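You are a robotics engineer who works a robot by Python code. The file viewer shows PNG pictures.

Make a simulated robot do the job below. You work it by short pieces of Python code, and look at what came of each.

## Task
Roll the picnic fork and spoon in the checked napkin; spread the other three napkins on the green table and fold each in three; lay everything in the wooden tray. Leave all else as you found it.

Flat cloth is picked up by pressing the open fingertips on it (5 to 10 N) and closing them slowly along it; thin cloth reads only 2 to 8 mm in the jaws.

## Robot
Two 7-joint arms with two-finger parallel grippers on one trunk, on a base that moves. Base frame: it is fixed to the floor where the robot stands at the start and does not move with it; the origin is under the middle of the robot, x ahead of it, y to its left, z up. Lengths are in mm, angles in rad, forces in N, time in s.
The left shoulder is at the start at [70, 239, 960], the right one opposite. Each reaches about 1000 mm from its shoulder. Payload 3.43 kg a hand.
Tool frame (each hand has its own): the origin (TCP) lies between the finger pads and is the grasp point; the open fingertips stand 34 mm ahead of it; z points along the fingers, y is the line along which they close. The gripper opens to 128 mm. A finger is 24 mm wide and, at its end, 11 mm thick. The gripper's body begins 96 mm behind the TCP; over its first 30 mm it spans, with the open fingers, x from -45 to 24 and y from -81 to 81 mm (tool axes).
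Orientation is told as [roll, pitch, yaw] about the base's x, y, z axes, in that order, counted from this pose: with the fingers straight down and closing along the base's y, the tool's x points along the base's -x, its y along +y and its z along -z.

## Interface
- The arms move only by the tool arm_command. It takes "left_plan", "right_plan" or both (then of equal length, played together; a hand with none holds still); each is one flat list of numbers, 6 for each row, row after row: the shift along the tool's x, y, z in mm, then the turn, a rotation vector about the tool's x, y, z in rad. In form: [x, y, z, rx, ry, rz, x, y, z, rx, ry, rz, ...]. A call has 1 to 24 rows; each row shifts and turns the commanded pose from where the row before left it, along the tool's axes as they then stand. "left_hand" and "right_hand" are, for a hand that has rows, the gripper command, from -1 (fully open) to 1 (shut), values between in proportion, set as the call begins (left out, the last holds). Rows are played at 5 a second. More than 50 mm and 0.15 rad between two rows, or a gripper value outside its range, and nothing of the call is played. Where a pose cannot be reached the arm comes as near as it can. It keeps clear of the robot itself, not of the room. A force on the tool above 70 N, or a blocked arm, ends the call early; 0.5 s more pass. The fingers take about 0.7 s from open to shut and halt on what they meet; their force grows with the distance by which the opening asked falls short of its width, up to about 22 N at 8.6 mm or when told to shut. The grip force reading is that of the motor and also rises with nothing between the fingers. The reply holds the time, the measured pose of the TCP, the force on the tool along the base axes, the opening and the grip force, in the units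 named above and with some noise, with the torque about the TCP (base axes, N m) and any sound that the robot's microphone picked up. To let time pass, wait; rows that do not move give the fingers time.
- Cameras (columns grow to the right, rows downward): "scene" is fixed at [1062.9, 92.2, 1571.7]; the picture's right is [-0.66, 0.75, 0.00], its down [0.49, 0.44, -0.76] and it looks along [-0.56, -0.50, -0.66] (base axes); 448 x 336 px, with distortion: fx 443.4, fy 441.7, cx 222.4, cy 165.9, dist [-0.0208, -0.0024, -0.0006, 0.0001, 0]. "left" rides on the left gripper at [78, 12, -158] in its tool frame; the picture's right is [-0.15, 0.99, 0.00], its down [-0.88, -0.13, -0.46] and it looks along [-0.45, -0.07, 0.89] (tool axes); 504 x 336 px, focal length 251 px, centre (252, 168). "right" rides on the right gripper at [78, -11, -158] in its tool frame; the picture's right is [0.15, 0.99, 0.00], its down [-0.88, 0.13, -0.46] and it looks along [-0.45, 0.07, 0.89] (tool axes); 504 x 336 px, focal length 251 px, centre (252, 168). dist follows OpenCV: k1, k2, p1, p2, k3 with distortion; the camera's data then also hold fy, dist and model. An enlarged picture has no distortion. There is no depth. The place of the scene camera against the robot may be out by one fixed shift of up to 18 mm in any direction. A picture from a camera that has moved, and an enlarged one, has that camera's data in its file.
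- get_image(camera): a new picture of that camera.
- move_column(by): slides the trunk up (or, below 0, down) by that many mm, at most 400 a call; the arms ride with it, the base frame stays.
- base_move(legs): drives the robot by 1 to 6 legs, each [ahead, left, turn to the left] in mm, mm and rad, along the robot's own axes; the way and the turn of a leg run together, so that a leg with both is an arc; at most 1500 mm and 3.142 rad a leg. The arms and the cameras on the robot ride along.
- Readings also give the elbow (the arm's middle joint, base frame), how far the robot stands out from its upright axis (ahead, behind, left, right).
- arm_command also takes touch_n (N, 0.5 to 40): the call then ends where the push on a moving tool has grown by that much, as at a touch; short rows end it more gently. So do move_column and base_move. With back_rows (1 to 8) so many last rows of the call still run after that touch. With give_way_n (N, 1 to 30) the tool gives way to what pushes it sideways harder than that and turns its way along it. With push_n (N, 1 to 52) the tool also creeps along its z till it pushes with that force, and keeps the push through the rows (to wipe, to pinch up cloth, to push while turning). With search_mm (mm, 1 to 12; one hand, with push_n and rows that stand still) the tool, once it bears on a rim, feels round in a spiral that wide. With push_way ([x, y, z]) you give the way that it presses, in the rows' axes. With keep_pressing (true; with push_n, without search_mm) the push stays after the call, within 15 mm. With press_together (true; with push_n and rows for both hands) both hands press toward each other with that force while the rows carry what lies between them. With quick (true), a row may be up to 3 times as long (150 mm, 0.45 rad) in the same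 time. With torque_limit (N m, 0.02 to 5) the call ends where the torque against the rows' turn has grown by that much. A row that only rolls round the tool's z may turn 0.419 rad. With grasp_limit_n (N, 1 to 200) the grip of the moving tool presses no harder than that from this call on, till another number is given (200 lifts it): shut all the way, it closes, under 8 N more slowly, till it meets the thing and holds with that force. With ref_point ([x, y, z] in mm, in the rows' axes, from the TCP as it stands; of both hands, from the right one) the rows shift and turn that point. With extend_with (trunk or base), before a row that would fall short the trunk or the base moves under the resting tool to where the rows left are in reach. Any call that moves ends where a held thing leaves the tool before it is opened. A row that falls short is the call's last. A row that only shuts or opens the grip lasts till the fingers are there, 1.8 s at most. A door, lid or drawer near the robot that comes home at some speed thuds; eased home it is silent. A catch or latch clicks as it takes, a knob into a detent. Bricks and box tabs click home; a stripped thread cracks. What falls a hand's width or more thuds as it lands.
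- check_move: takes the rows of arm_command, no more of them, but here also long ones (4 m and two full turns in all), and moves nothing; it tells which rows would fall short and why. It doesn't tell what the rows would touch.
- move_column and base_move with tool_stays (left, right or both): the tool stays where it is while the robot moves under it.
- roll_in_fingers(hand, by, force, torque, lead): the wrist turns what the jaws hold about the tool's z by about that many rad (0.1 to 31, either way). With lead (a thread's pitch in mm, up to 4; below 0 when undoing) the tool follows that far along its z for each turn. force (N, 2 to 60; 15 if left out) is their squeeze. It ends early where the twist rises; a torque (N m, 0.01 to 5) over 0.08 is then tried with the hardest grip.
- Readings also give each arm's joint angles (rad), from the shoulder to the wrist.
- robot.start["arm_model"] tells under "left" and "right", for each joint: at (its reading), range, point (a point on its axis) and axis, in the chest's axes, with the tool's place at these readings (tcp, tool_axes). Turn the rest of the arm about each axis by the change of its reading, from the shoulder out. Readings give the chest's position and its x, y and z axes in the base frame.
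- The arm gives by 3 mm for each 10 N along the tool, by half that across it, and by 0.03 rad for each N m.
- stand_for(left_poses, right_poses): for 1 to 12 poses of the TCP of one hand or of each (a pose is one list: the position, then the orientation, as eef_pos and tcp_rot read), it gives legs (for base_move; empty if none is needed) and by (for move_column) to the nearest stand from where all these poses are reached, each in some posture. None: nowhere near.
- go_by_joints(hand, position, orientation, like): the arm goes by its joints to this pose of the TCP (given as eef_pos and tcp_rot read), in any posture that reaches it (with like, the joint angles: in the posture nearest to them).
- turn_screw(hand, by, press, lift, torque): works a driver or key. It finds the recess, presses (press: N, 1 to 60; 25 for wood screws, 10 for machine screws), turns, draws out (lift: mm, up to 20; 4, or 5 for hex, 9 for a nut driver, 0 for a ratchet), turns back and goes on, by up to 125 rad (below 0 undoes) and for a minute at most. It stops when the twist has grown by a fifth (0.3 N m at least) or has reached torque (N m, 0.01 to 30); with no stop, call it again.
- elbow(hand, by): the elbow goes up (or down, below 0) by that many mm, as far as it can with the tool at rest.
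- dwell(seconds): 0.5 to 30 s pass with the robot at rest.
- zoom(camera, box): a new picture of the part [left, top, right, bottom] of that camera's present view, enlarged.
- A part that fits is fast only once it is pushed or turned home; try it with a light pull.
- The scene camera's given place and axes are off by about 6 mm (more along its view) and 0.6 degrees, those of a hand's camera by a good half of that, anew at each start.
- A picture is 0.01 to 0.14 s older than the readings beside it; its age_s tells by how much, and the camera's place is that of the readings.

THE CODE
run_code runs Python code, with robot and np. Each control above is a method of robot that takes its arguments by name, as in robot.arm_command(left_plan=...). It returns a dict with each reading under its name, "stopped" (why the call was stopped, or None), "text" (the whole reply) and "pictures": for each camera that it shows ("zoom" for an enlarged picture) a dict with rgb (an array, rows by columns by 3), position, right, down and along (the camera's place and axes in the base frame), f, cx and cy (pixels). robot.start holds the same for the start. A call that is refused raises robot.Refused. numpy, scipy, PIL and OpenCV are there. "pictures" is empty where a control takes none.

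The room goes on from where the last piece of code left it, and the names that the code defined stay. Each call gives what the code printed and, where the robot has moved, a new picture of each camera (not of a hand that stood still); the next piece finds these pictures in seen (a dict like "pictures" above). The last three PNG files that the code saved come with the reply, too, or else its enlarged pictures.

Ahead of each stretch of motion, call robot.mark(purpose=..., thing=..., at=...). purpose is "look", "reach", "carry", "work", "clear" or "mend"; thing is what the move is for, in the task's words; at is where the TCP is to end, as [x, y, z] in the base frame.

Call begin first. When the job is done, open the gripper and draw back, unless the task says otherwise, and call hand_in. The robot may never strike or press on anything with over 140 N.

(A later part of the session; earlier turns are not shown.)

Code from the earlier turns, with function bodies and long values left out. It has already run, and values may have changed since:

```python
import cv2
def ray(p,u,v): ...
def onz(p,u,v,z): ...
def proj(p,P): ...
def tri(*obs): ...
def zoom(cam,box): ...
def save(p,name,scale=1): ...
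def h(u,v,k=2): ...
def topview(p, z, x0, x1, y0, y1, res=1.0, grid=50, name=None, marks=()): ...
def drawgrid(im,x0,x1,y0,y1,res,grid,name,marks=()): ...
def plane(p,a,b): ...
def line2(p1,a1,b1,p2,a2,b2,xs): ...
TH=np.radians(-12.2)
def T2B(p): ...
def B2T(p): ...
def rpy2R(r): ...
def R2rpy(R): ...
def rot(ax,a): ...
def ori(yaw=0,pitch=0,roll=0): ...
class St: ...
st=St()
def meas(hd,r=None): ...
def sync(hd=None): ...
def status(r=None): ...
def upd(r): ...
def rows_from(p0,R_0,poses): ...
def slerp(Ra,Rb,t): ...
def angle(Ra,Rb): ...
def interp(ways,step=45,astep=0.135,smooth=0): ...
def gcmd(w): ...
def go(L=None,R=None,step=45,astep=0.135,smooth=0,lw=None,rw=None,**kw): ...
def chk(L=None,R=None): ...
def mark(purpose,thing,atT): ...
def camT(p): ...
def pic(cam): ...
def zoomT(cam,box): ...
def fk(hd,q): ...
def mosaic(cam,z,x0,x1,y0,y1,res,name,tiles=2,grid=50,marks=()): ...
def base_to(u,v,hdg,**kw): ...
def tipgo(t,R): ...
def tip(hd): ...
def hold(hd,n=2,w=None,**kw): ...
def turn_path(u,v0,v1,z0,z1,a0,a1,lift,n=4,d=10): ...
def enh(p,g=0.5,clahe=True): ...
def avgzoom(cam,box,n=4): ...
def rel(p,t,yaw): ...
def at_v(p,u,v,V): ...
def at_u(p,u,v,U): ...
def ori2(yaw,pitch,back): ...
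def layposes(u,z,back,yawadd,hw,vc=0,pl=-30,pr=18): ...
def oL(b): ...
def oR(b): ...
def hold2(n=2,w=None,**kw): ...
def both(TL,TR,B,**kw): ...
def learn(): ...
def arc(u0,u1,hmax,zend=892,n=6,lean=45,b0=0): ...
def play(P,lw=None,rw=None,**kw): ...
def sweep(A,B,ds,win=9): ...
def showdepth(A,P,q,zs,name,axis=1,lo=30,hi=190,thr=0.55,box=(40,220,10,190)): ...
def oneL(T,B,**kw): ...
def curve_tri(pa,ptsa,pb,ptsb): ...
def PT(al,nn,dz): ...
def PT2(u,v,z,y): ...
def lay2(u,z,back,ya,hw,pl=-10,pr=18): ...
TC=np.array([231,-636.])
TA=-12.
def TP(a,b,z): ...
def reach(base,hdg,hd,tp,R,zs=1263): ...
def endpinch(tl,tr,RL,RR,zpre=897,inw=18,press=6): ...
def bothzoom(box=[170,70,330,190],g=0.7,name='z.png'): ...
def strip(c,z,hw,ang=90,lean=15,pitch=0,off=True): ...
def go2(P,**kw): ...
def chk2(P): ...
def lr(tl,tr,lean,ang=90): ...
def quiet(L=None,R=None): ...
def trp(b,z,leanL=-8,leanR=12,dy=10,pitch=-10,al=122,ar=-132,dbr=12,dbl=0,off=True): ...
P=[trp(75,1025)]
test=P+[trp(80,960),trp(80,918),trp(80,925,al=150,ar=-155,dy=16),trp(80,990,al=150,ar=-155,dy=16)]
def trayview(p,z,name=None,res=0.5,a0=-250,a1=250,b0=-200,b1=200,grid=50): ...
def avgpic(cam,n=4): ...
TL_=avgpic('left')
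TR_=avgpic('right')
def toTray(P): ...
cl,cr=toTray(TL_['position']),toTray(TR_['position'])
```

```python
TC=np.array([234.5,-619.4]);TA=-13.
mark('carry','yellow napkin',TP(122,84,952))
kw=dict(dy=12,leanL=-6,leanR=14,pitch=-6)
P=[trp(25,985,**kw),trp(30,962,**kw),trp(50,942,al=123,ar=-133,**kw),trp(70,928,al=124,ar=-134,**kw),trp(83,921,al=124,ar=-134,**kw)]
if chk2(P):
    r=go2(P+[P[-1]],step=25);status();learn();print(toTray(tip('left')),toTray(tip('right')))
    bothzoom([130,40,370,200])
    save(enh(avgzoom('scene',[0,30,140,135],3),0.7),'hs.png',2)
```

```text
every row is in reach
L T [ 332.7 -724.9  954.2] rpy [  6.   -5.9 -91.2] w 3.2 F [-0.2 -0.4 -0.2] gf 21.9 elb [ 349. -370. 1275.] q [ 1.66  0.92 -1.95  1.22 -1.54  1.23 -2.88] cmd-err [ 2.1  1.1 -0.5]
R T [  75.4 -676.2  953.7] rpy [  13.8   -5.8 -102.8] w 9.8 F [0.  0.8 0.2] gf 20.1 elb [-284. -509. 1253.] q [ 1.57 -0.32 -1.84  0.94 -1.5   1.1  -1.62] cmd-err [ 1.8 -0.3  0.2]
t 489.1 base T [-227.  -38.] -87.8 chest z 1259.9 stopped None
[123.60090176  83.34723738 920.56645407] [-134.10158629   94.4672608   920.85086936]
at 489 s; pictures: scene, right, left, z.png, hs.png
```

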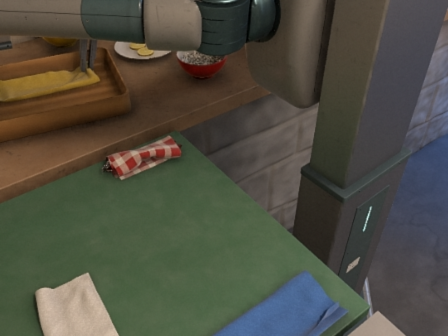

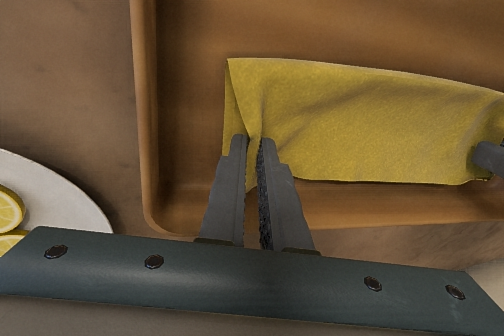

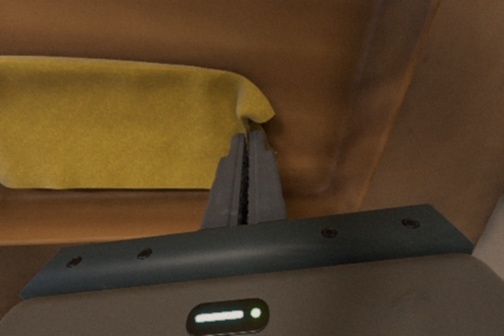

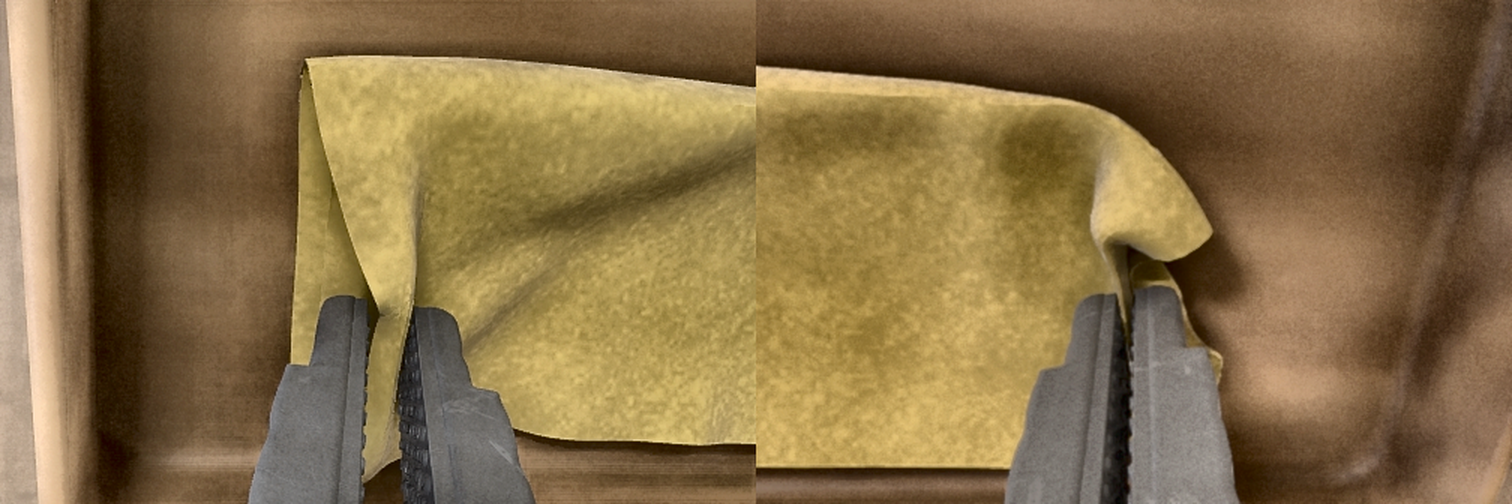

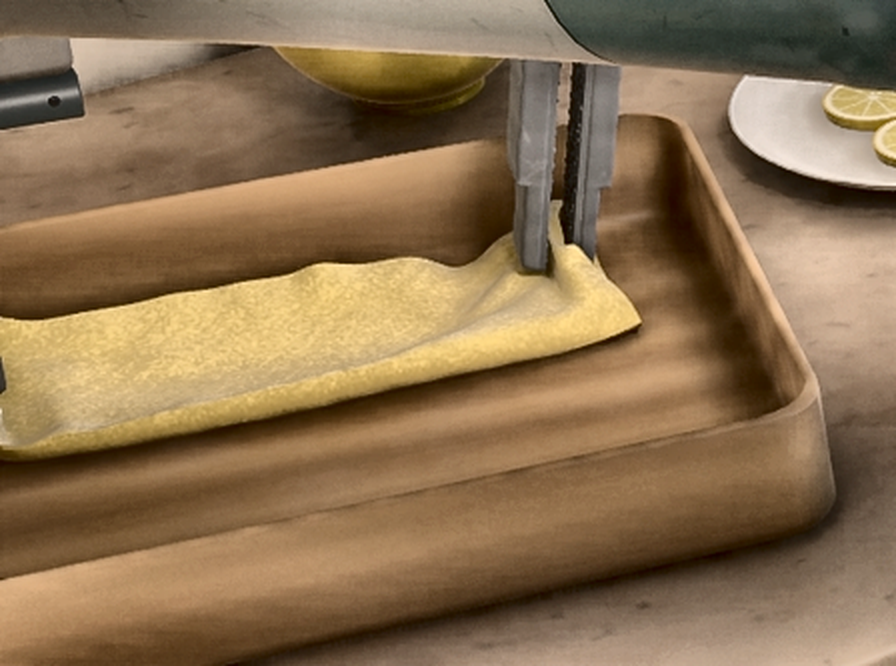

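```python
mark('clear','yellow napkin',TP(150,60,1030))
P=[trp(83,919,al=125,ar=-135,**kw),trp(83,918,al=129,ar=-138,**kw),trp(83,918,al=142,ar=-150,dy=15,leanL=-6,leanR=12,pitch=-6),trp(83,920,al=158,ar=-163,dy=18,leanL=-6,leanR=8,pitch=-6),trp(75,960,al=156,ar=-160,dy=18,leanL=-6,leanR=5,pitch=-6),trp(40,1010,al=140,ar=-145,dy=18,leanL=-4,leanR=0,pitch=-6)]
if chk2(P):
    r=go2(P,step=40,lw=22,rw=24,grasp_limit_n=200);status();learn()
    TL_=avgpic('left');TR_=avgpic('right')
    trayview(TL_,914,'tl.png');trayview(TR_,914,'tr.png')
    save(enh(avgzoom('scene',[0,30,140,135],3),0.7),'hs.png',2)
```

```text
right hand would fall short: row 6 (row 6: joint 2 at its end (1 is at the shoulder); short by 29.0 mm and 0.035 rad; no clear posture reaches the last pose from here; it does with the base 100.0 mm ahead and 0.0 to the left; it does with the tool turned by [-0.105, -0.227, 0.035] rad about the base axes; with extend_with the robot looks for a place from which the rows are in reach)
at 489 s; pictures: scene
```

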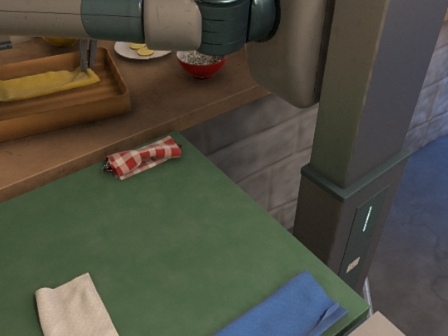

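```python
P=[trp(83,919,al=125,ar=-135,**kw),trp(83,918,al=129,ar=-138,**kw),trp(83,918,al=142,ar=-150,dy=15,leanL=-6,leanR=12,pitch=-6),trp(83,920,al=158,ar=-163,dy=18,leanL=-6,leanR=9,pitch=-6),trp(78,960,al=156,ar=-162,dy=18,leanL=-6,leanR=9,pitch=-6),trp(55,1015,al=135,ar=-175,dy=18,leanL=-4,leanR=10,pitch=-6)]
if chk2(P):
    r=go2(P,step=40,lw=22,rw=24,grasp_limit_n=200);status();learn()
    TL_=avgpic('left');TR_=avgpic('right')
    trayview(TL_,914,'tl.png');trayview(TR_,914,'tr.png')
    save(enh(avgzoom('scene',[0,30,140,135],3),0.7),'hs.png',2)
```

```text
every row is in reach
L T [ 351.6 -700.3 1048.6] rpy [  4.1  -6.  -85. ] w 22.2 F [-0.5 -0.6 -0.6] gf 0.1 elb [ 369. -338. 1316.] q [ 1.83  1.   -1.94  1.29 -1.5   1.39 -2.82] cmd-err [ 1.4  1.4 -0.4]
R T [  43.9 -641.  1048.6] rpy [   9.7   -5.8 -102.8] w 23.7 F [0.1 0.2 0. ] gf 0.1 elb [-316. -516. 1332.] q [ 1.76 -0.23 -1.8   1.17 -1.4   1.23 -1.5 ] cmd-err [ 1.9  0.1 -0.1]
t 491.3 base T [-228.  -38.] -87.8 chest z 1260.4 stopped None
at 491 s; pictures: scene, right, left, tl.png, tr.png, hs.png
```

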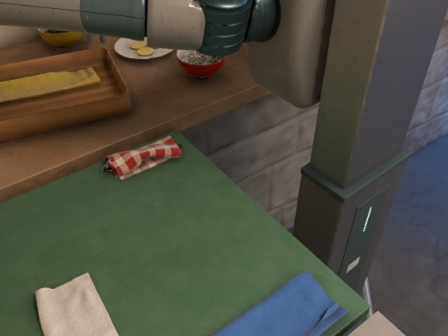

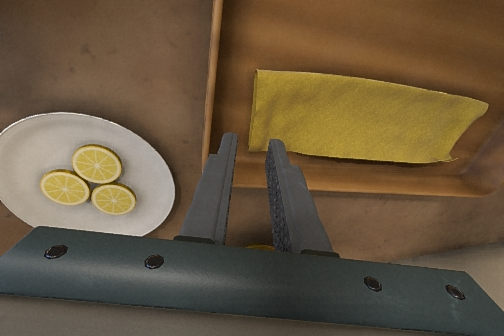

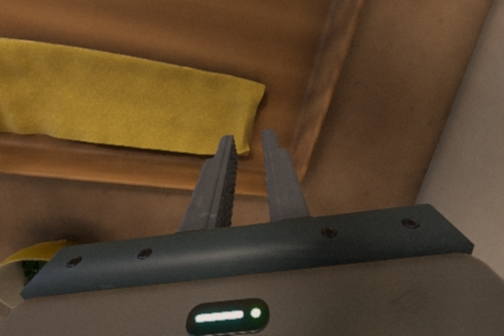

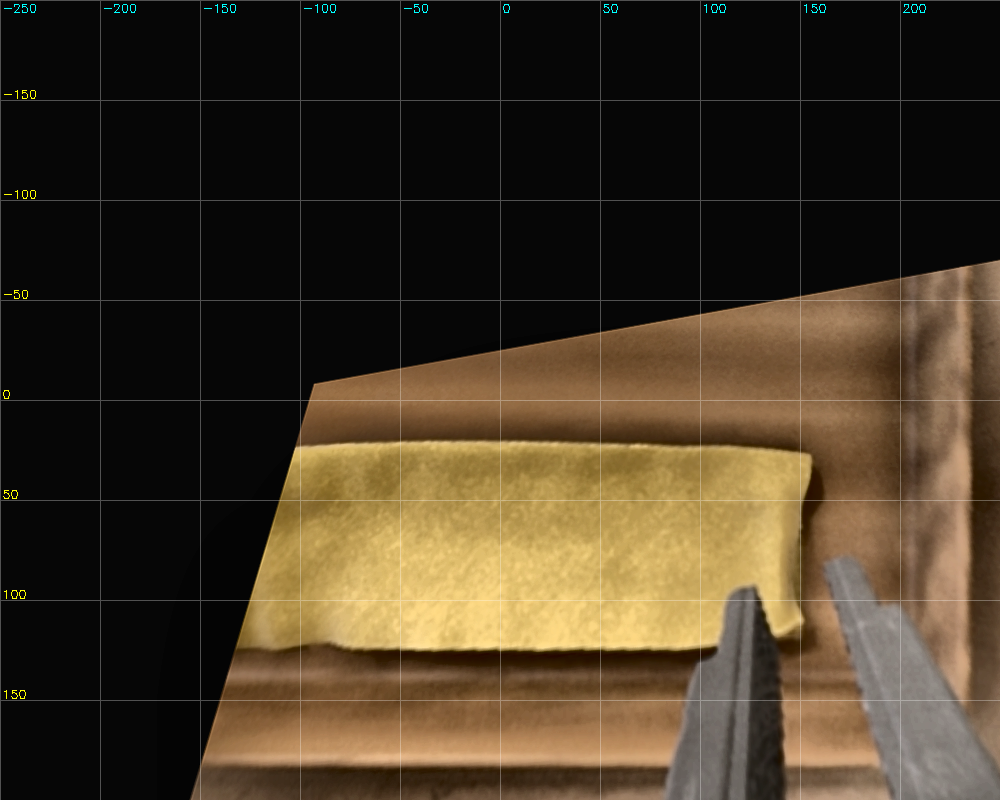

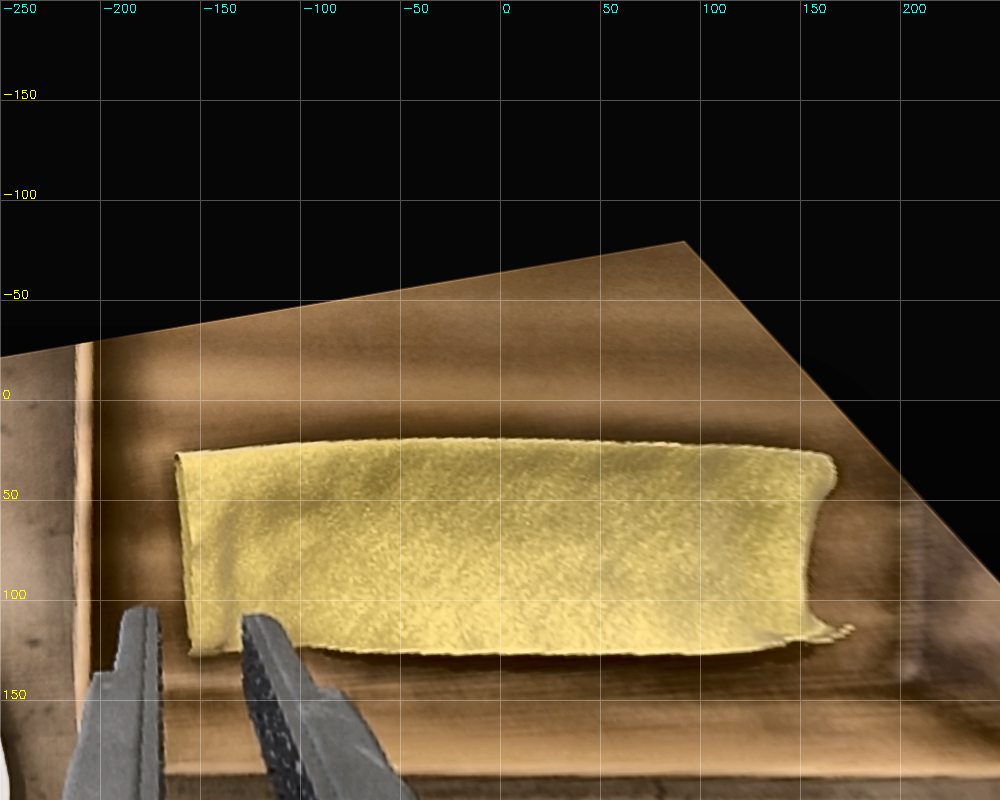

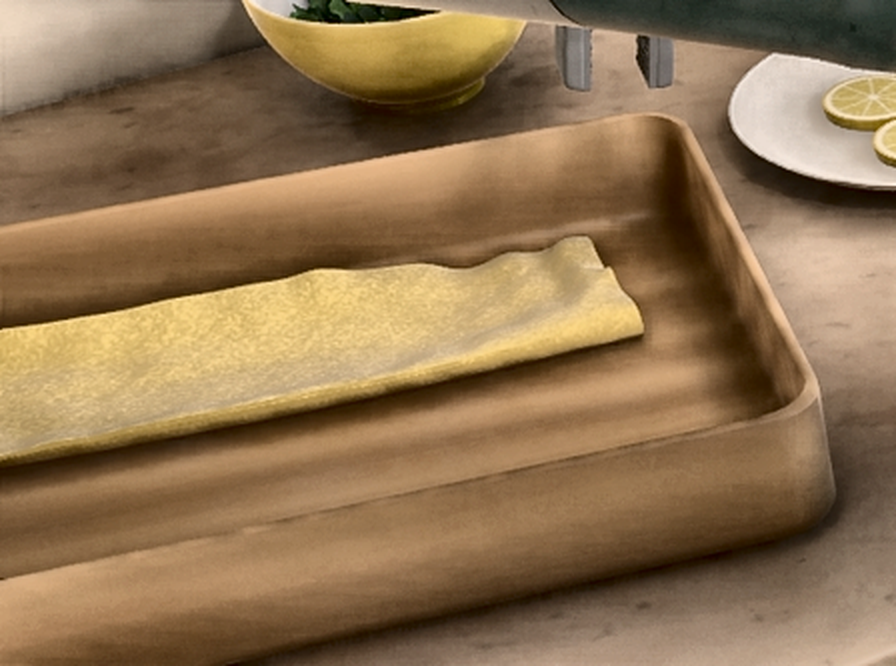

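```python
def baseT():
    b=st.last['robot x, y, heading'];p=B2T([b[0],b[1],0]);return p[:2],np.degrees(b[2]-TH)
def pre(pose,hdg,at=None):
    "the pose to take now so that it becomes `pose` once the base stands at `at` with heading hdg"
    c,h0=baseT();at=c if at is None else np.array(at,float);Rz=rot('z',h0-hdg)
    return (np.r_[c,0]+Rz@(pose[0]-np.r_[at,0]),Rz@pose[1])
HD=-12
gl=tipgo([420,240,1015],ori(-5,0,-2.5));gr=tipgo([405,-25,1015],ori(-5,0,2.5))
mark('reach','white napkin',[445,250,960])
WL=[pre(gl,HD)];WR=[pre(gr,HD)];print(WL[0][0],WR[0][0])
if 'every row' in chk(L=WL,R=WR)['text']:
    r=go(L=WL,R=WR,lw=44,rw=44,grasp_limit_n=200);status()
    c,_=baseT()
    for k in ('left','right'): print(k,'radius tcp',np.linalg.norm(meas(k)[0][:2]-c),'elbow',np.linalg.norm(B2T(st.last[k+'_elbow'])[:2]-c))
    print(st.last['stands out'])
```

```text
[ 201.96536327 -597.59826288 1048.96763953] [ -61.57933618 -648.36050577 1048.96763953]
every row is in reach
L T [ 200.2 -598.3 1049.9] rpy [ -2.2  -0.1 -80.9] w 44.2 F [-0.3 -0.7 -0.4] gf 0.0 elb [ 387. -306. 1320.] q [ 1.88  1.08 -1.92  1.81 -1.43  1.44 -2.32] cmd-err [ 1.8  0.7 -0.9]
R T [ -63.9 -648.  1049. ] rpy [  2.4   0.  -80.8] w 43.7 F [ 0.5 -0.2  0.9] gf 0.1 elb [-394. -537. 1330.] q [ 1.75 -0.04 -1.77  1.29 -1.33  1.38 -1.96] cmd-err [ 2.3 -0.3 -0. ]
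t 493.0 base T [-227.  -38.] -87.8 chest z 1260.0 stopped None
left radius tcp 704.7528432010758 elbow 670.7299009288315
right radius tcp 631.4613923273537 elbow 526.4729812630464
[660.0, 300.0, 680.0, 300.0]
at 493 s; pictures: scene, right, left
```

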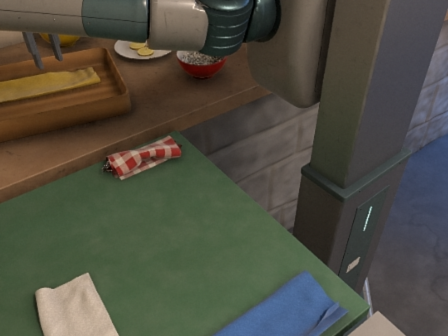

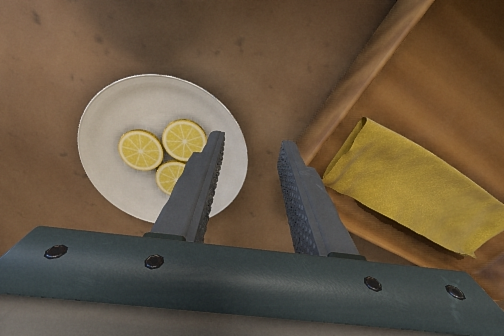

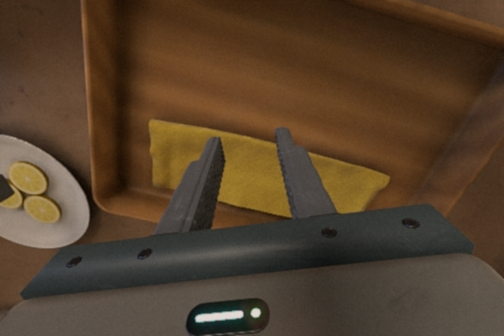

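```python
trayview(avgpic('left'),955,'tl.png')
r=base_to(-227,-38,HD);status()
mosaic('left',884,340,560,130,340,0.25,'ml.png',tiles=1,grid=20)
mosaic('right',884,320,540,-110,110,0.25,'mr.png',tiles=1,grid=20);
```

```text
L T [ 418.7  242.1 1049.8] rpy [-2.3 -0.1 -4.7] w 44.2 F [ 0.3 -0.3 -1.1] gf 0.0 elb [ 180.  493. 1320.] q [ 1.88  1.08 -1.92  1.81 -1.42  1.44 -2.33] cmd-err [0. 0. 0.]
R T [ 403.8  -26.1 1048.9] rpy [ 2.4  0.1 -4.6] w 43.7 F [-0.3 -0.3  0.8] gf 0.0 elb [ 218. -321. 1330.] q [ 1.75 -0.04 -1.77  1.29 -1.33  1.38 -1.96] cmd-err [0. 0. 0.]
t 497.0 base T [-222.  -42.] -11.5 chest z 1260.0 stopped None
at 497 s; pictures: scene, right, left, tl.png, ml.png, mr.png
```

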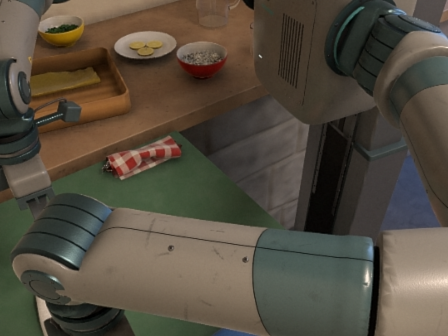

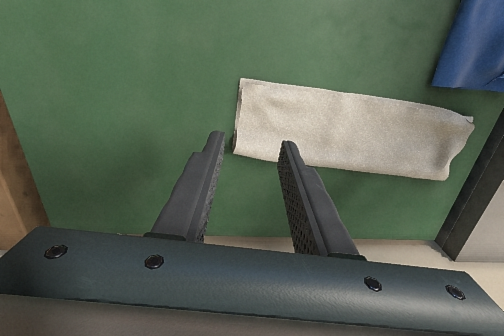

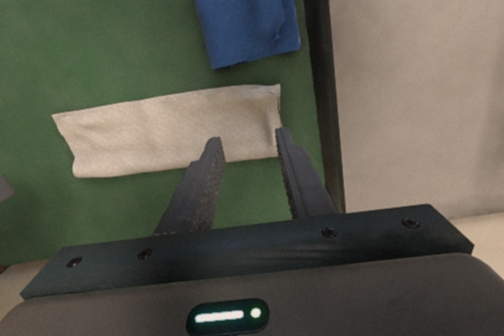

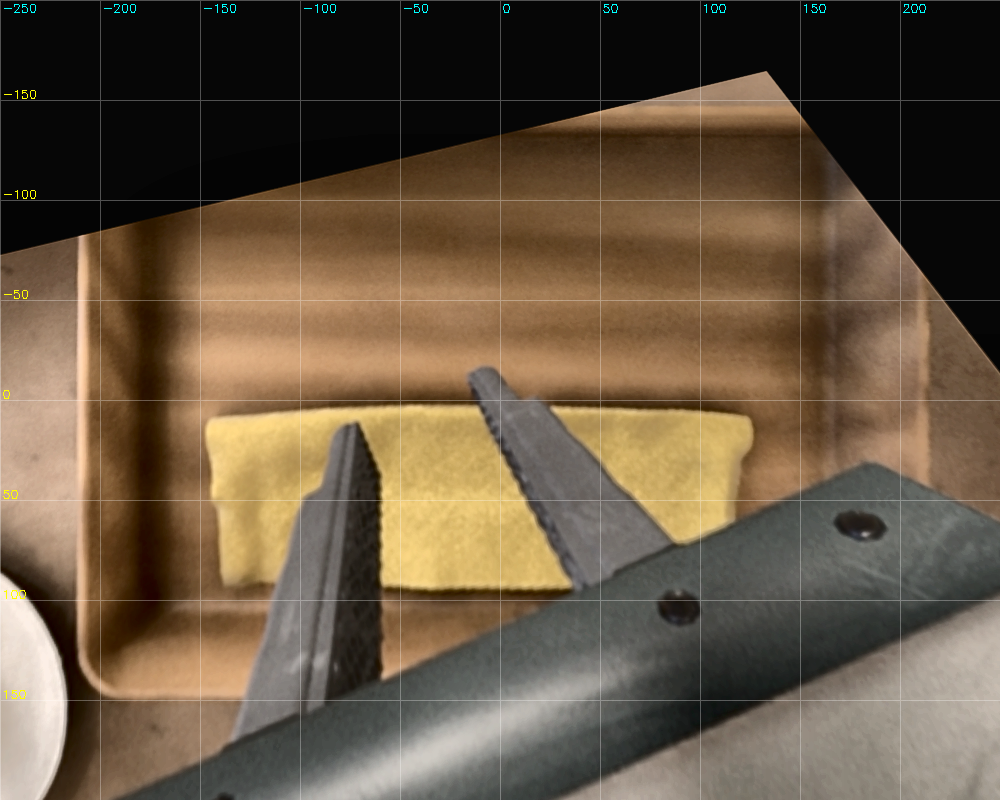

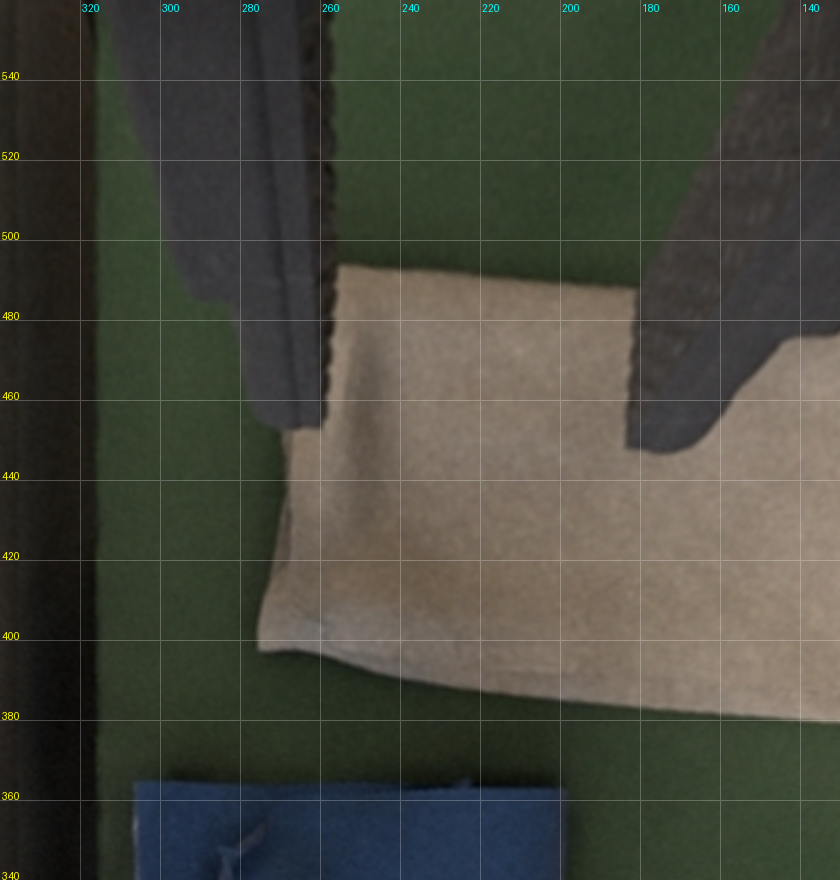

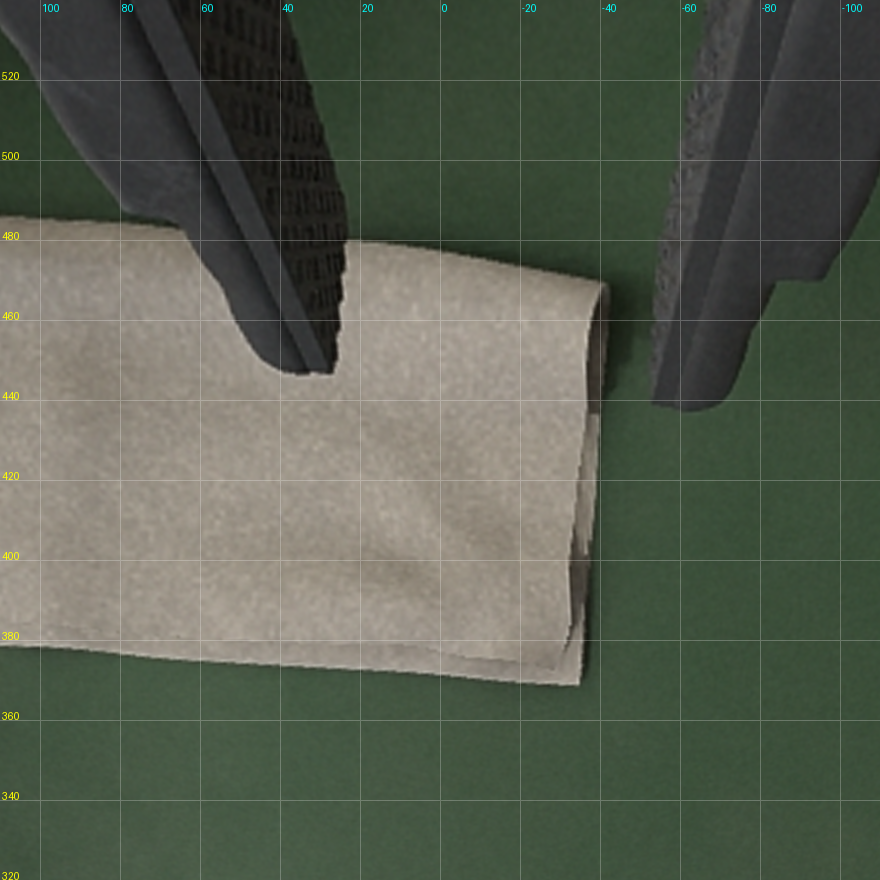

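```python
RLw=ori(-4,0,-2.4);RRw=ori(-3.5,0,2.4);tl=np.array([441,254.]);tr=np.array([413,-23.])
mark('reach','white napkin',[441,236,915])
L=[tipgo(np.r_[tl,920],RLw)];R=[tipgo(np.r_[tr,920],RRw)]
if 'every row' in chk(L=L+[tipgo(np.r_[tl,880],RLw)],R=R+[tipgo(np.r_[tr,880],RRw)])['text']:
    r=go(L=L+L,R=R+R);learn();print(st.off)
    r=go(L=[tipgo(np.r_[tl,z]+st.off['left'],RLw) for z in (897,882.5)],R=[tipgo(np.r_[tr,z]+st.off['right'],RRw) for z in (897,882.5)],step=35)
    r=hold2(5,push_n=8);status()
    bothzoom()
```

```text
every row is in reach
{'left': array([-0.00714649, -0.37329948, -0.02982378]), 'right': array([-0.69934333, -0.8963931 , -0.22982378])}
L T [441.6 255.3 915.2] rpy [-2.  -0.1 -4.3] w 44.3 F [1.4 0.6 7.9] gf 0.2 elb [ 203.  477. 1268.] q [ 1.66  1.03 -1.99  1.68 -1.54  1.2  -2.38] cmd-err [0. 0. 0.]
R T [412.9 -24.2 915. ] rpy [ 2.2 -0.1 -3.7] w 43.7 F [-0.9 -0.1  8.7] gf 0.0 elb [ 224. -303. 1243.] q [ 1.56 -0.09 -1.87  1.19 -1.46  1.25 -2.01] cmd-err [0. 0. 0.]
t 501.3 base T [-222.  -42.] -11.5 chest z 1257.4 stopped None
at 501 s; pictures: scene, right, left, z.png
```

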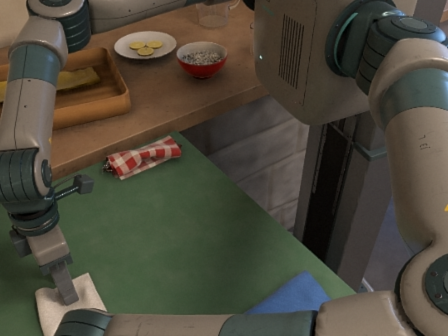

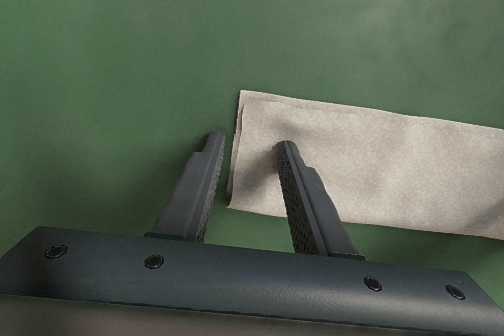

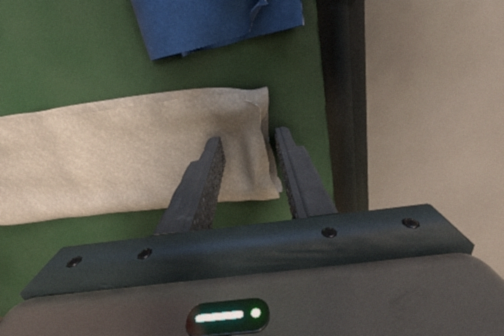

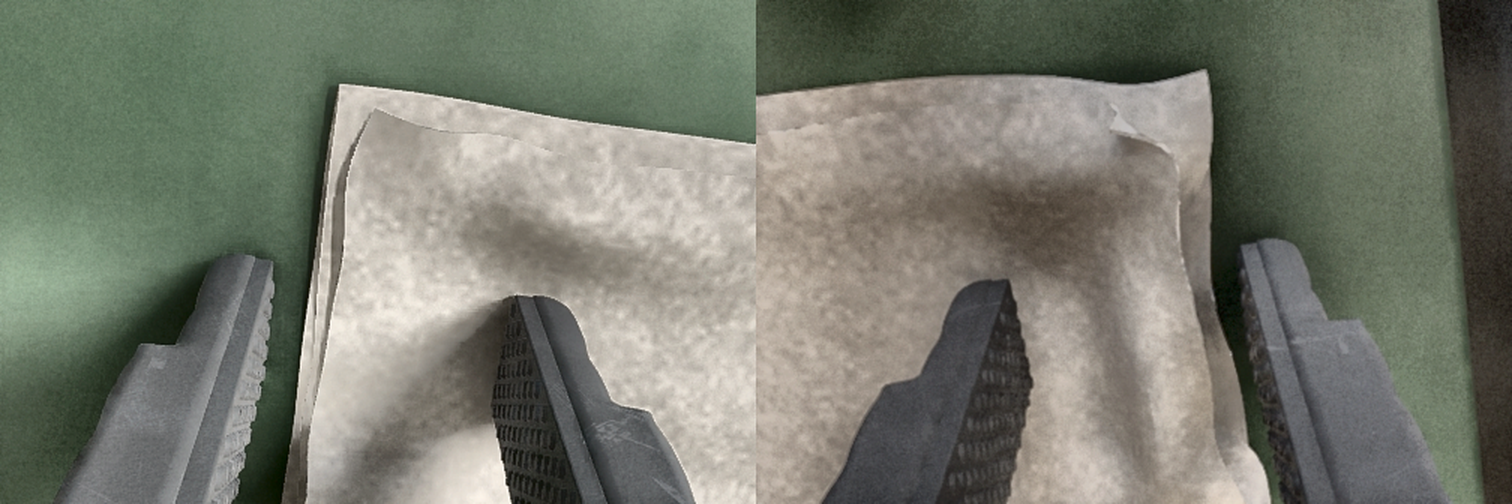

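```python
def shutends(inw=17,press=7):
    pl,Rl=st.cmd['left'];pr,Rr=st.cmd['right']
    el=-Rl[:,1]*[1,1,0];er=Rr[:,1]*[1,1,0];fr=[.2,.45,.7,.9,1,1,1,1]
    r=go(L=[(pl+el*inw*f,Rl) for f in fr],R=[(pr+er*inw*f,Rr) for f in fr],lw=0,rw=0,push_n=press,grasp_limit_n=20);status()
    print(tip('left'),tip('right'),np.linalg.norm(tip('left')-tip('right')))
mark('work','white napkin',[441,238,915])
shutends()
bothzoom([150,50,350,200])
```

```text
L T [440.8 238.8 915.5] rpy [-2.5  0.1 -4.2] w 7.7 F [1.2 1.3 6.9] gf 21.8 elb [ 208.  470. 1267.] q [ 1.66  1.   -1.98  1.69 -1.53  1.2  -2.35] cmd-err [0. 0. 0.]
R T [414.1  -8.5 916.1] rpy [ 2.5 -0.2 -3.7] w 2.9 F [-0.4 -2.   6.7] gf 8.0 elb [ 224. -290. 1241.] q [ 1.56 -0.12 -1.86  1.16 -1.46  1.26 -2.01] cmd-err [0. 0. 0.]
t 503.0 base T [-222.  -42.] -11.5 chest z 1257.3 stopped None
[440.60446813 237.35550734 881.53297462] [414.37634578  -6.98903199 882.13317843] 245.74891362589244
at 503 s; pictures: scene, right, left, z.png
```

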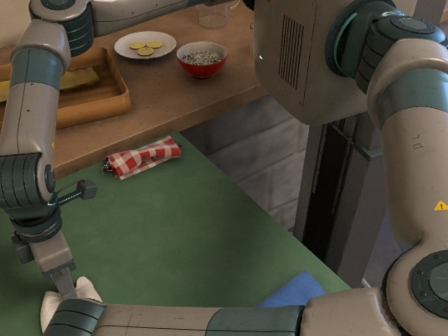

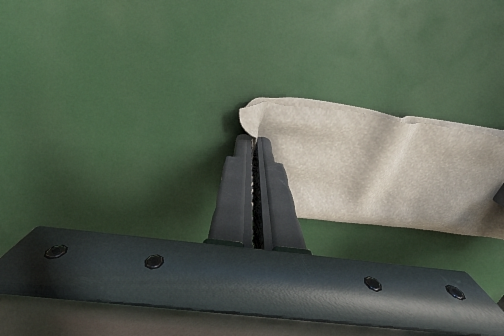

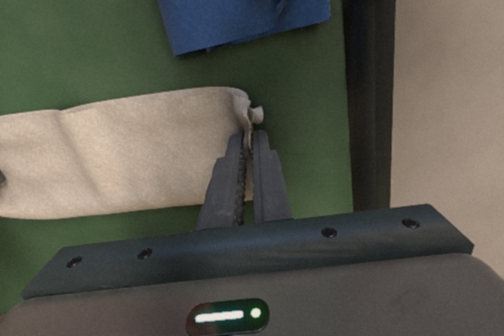

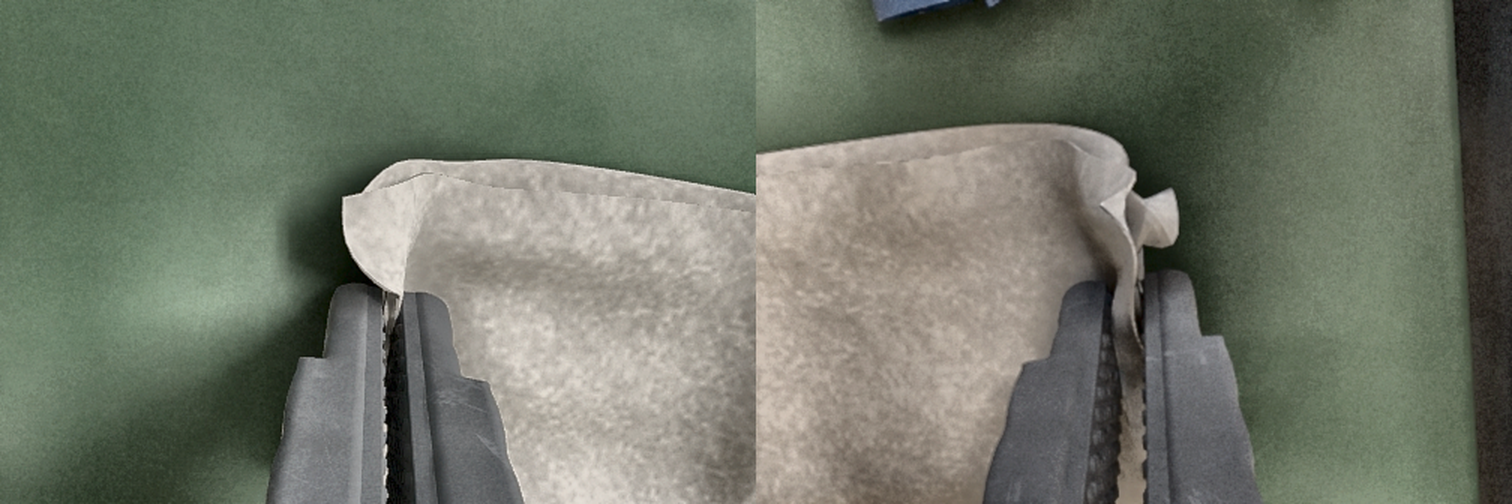

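```python
def lr2(tl,tr,leanL,leanR,yl,yr):
    return tipgo(np.array(tl)+st.off['left'],ori(yl,0,-leanL)),tipgo(np.array(tr)+st.off['right'],ori(yr,0,leanR))
mark('carry','white napkin',[425,240,1000])
P=[lr2([440.6,237.5,882],[414.4,-7,883],2.5,2.5,-4,-3.5),lr2([440,239,900],[414,-8,900],6,8,-4,-3.5),lr2([436,240,930],[410,-9,930],8,12,-4,-3.5),lr2([428,240,970],[402,-9,970],8,13,-4,-3.5)]
if chk2(P):
    r=go2([P[0]]+P+[P[-1]],step=22,astep=0.08);status();print(np.linalg.norm(tip('left')-tip('right')))
    bothzoom([130,50,370,210])
```

```text
every row is in reach
L T [ 427.6  243.9 1000.1] rpy [-7.7  0.1 -3.9] w 7.0 F [ 0.3 -1.3 -0.6] gf 22.3 elb [ 178.  499. 1294.] q [ 1.8   1.1  -1.93  1.76 -1.4   1.3  -2.4 ] cmd-err [0.7 0.5 3.5]
R T [ 401.   -16.7 1000.5] rpy [12.6  0.2 -3.2] w 2.9 F [ 0.2 -0.1  0.1] gf 7.9 elb [ 218. -356. 1278.] q [ 1.64  0.04 -1.73  1.37 -1.39  1.23 -1.99] cmd-err [-0.2 -0.8  2.4]
t 505.2 base T [-222.  -42.] -11.5 chest z 1255.1 stopped None
250.02216975594587
at 506 s; pictures: scene, right, left, z.png
```

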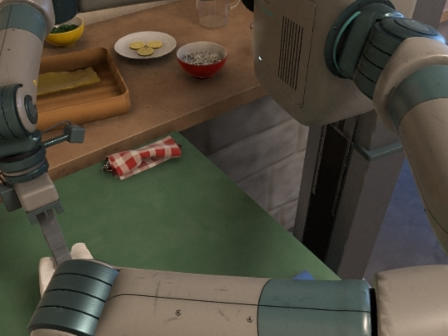

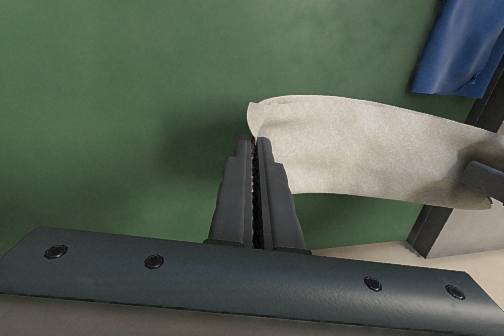

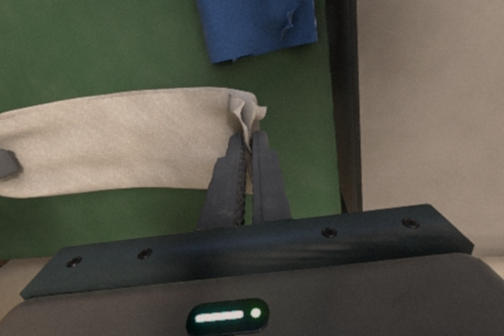

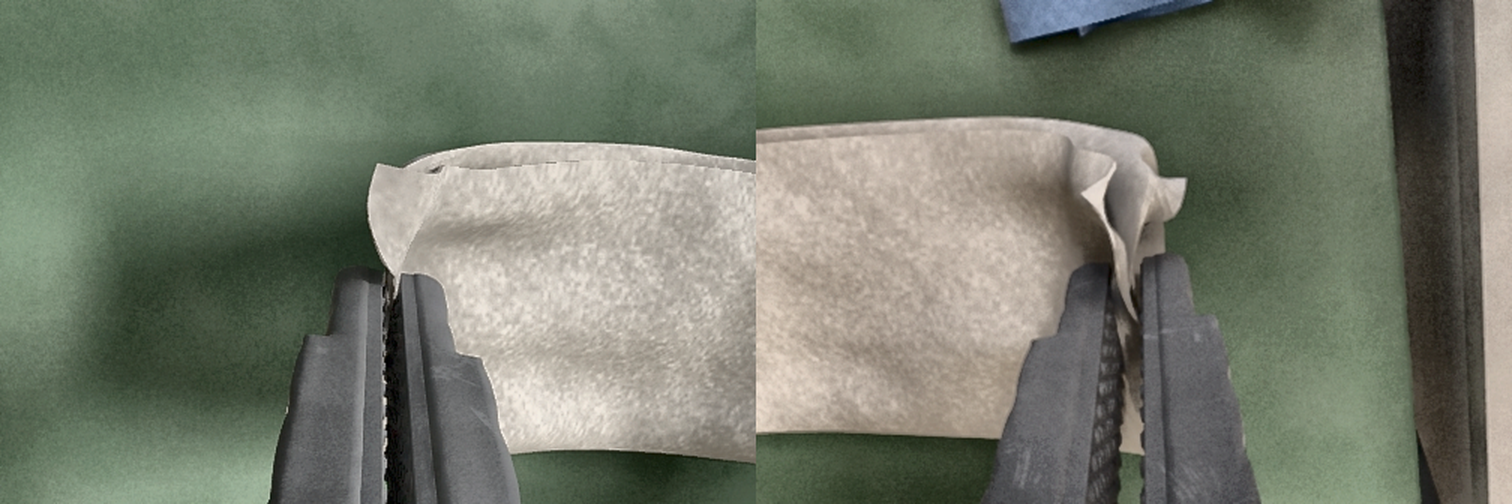

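```python
def wp(b,z,al=123,ar=-127,dy=10,leanL=-3,leanR=12,pitch=-3,off=False): return trp(b,z,leanL=leanL,leanR=leanR,dy=dy,pitch=pitch,al=al,ar=ar,dbr=-4,dbl=-2,off=off)
PW=[wp(-25,1030),wp(-30,962),wp(-78,921),wp(-78,920,al=158,ar=-160,dy=16,leanR=9),wp(-70,1010,al=140,ar=-165,dy=16,leanR=9)]
for hdg in (-60,-66,-72,-78):
    print(hdg,quiet(L=[pre(p[0],hdg,(-225,-40)) for p in PW]),quiet(R=[pre(p[1],hdg,(-225,-40)) for p in PW]))
```

```text
-60 r1 joint 7  32.0/0.087 ok
-66 r1 joint 7  10.0/0.035 ok
-72 ok ok
-78 ok ok
at 506 s; pictures: scene
```

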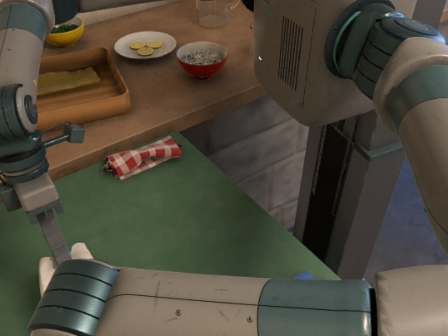

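```python
learn()
mark('carry','white napkin',TP(123,-78,955))
P=[lr2([420,235,1040],[394,-14,1040],3,13,-2,-3.5)]
r=go2(P,step=35)
r=base_to(-225,-40,-76);status()
P=[wp(-25,1025)]
if chk2(P+PW[1:]):
    r=go2(P+P,step=35);status();learn()
    trayview(avgpic('left',2),955,'tl.png');trayview(avgpic('right',2),955,'tr.png')
    save(enh(avgzoom('scene',[0,10,160,130],3),0.7),'hs.png',2)
```

```text
L T [ 296.  -504.2 1073.8] rpy [ -3.1  -0.1 -66.5] w 3.0 F [-0.  -0.8 -0.2] gf 21.7 elb [ 424. -178. 1324.] q [ 1.91  1.07 -1.88  1.8  -1.39  1.48 -2.27] cmd-err [0. 0. 0.]
R T [  51.3 -590.  1072.6] rpy [ 12.9   0.1 -67.9] w 2.9 F [ 0.1 -0.1  0.5] gf 8.3 elb [-338. -573. 1319.] q [ 1.72  0.06 -1.66  1.4  -1.32  1.31 -1.97] cmd-err [0. 0. 0.]
t 510.1 base T [-231.  -39.] -76.4 chest z 1255.1 stopped None
every row is in reach
L T [ 357.8 -619.1 1058.9] rpy [  2.9  -3.  -93.1] w 3.0 F [-0.9 -0.8 -1. ] gf 21.9 elb [ 385. -267. 1319.] q [ 1.81  0.86 -1.87  1.35 -1.46  1.45 -2.97] cmd-err [0.9 0.2 0. ]
R T [ 110.2 -559.4 1058. ] rpy [  12.3   -2.8 -102.9] w 2.9 F [0.2 0.1 0.3] gf 7.5 elb [-275. -547. 1341.] q [ 1.79 -0.1  -1.76  1.41 -1.46  1.22 -1.18] cmd-err [0.6 0.2 0.2]
t 511.8 base T [-231.  -39.] -76.4 chest z 1256.0 stopped None
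at 512 s; pictures: scene, right, left, tl.png, tr.png, hs.png
```

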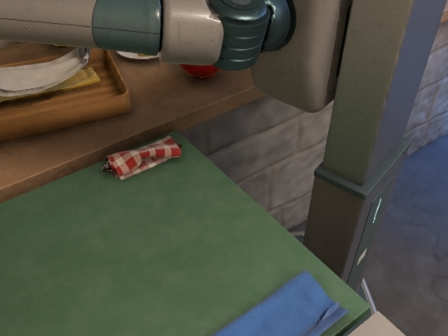

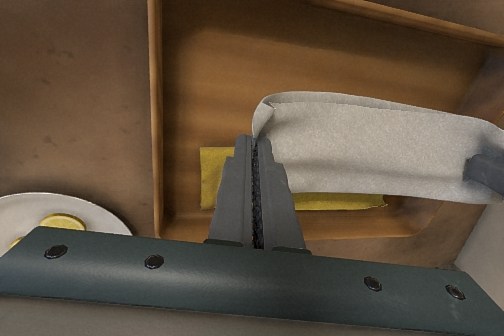

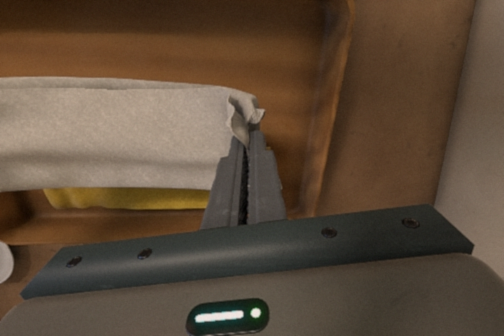

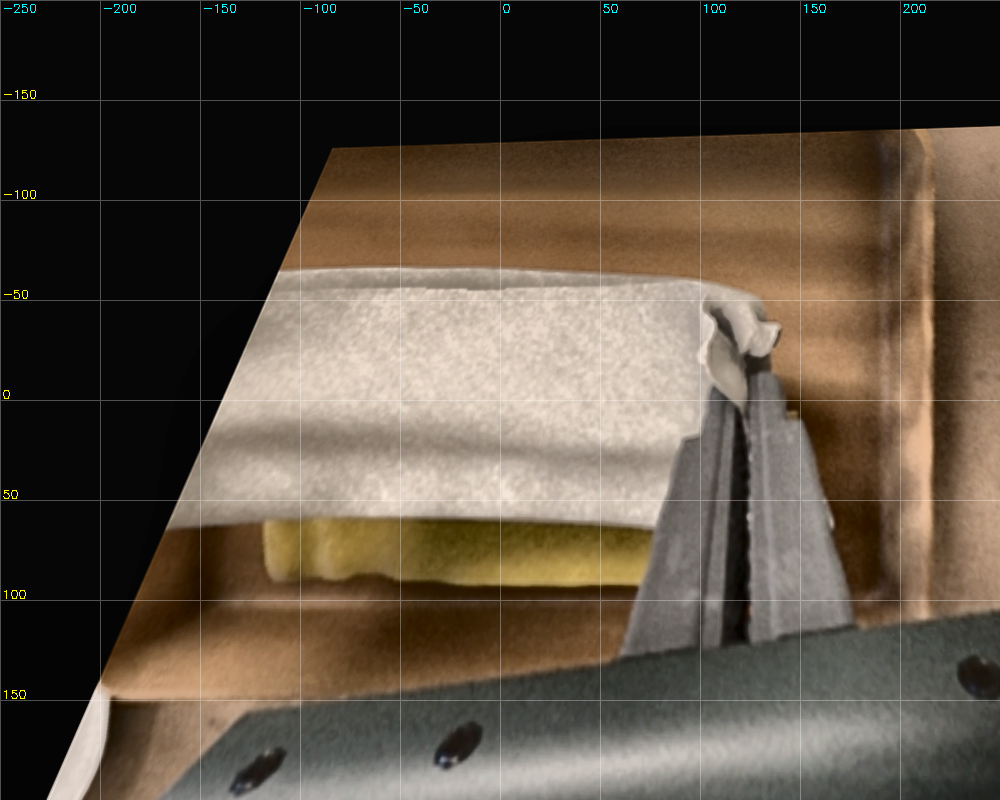

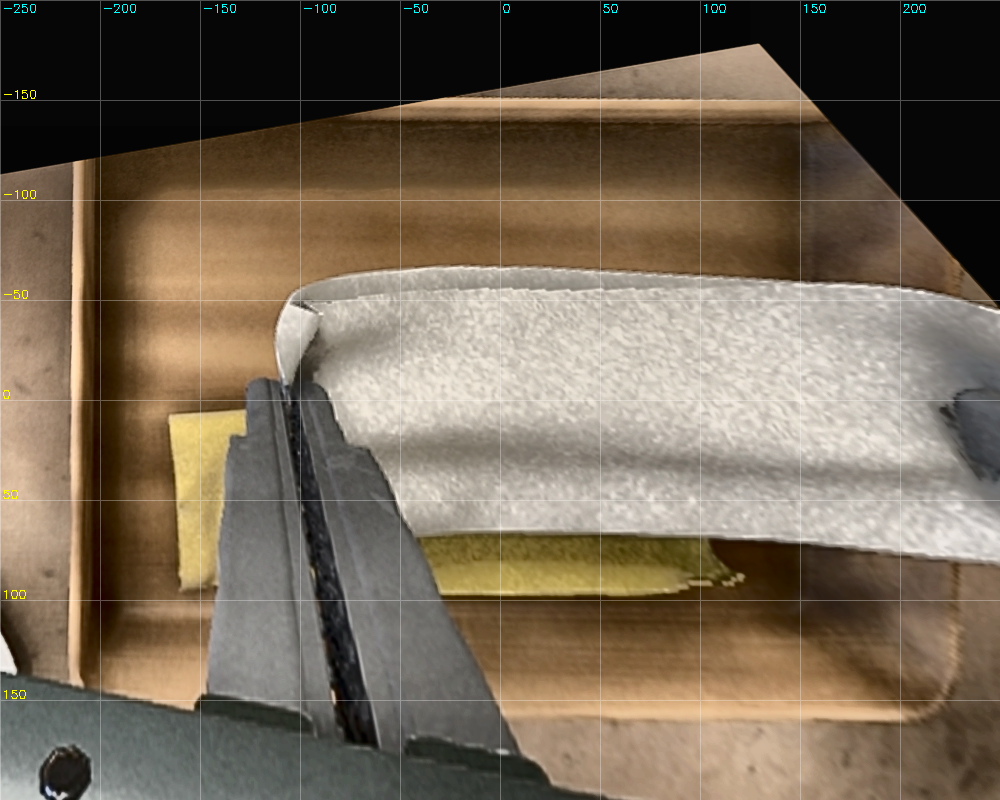

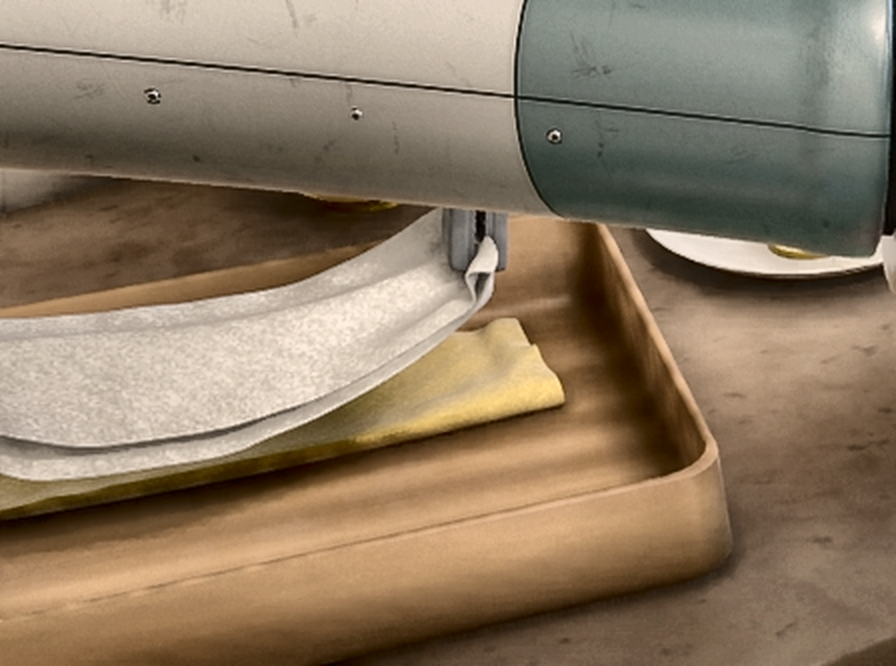

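```python
def wq(b,z,**k): return wp(b,z,off=True,**k)
P=[wq(-50,985,dy=11),wq(-60,955,dy=11),wq(-73,935,al=124,ar=-128,dy=11),wq(-82,921,al=125,ar=-130,dy=11)]
if chk2(P):
    r=go2(P+[P[-1]],step=25);status();learn();print(toTray(tip('left')),toTray(tip('right')))
    bothzoom([130,40,370,200])
    trayview(avgpic('left',2),914,'tl.png');trayview(avgpic('right',2),914,'tr.png')
```

```text
every row is in reach
L T [ 373.8 -563.8  954.7] rpy [  2.9  -2.9 -92.1] w 3.0 F [-1.3 -1.5 -1. ] gf 22.0 elb [ 412. -223. 1276.] q [ 1.69  0.98 -1.93  1.51 -1.55  1.28 -2.9 ] cmd-err [0.6 0.2 0.2]
R T [ 120.8 -503.   954.1] rpy [  12.3   -2.8 -102.8] w 2.9 F [ 1.  -0.5  1.2] gf 8.2 elb [-245. -541. 1291.] q [ 1.68 -0.17 -1.89  1.5  -1.61  1.09 -0.98] cmd-err [0.4 0.1 0.3]
t 513.6 base T [-231.  -39.] -76.4 chest z 1254.9 stopped None
[125.25730932 -84.09788366 920.78835735] [-129.67480083  -86.22071288  920.92267186]
at 514 s; pictures: scene, right, left, z.png, tl.png, tr.png
```

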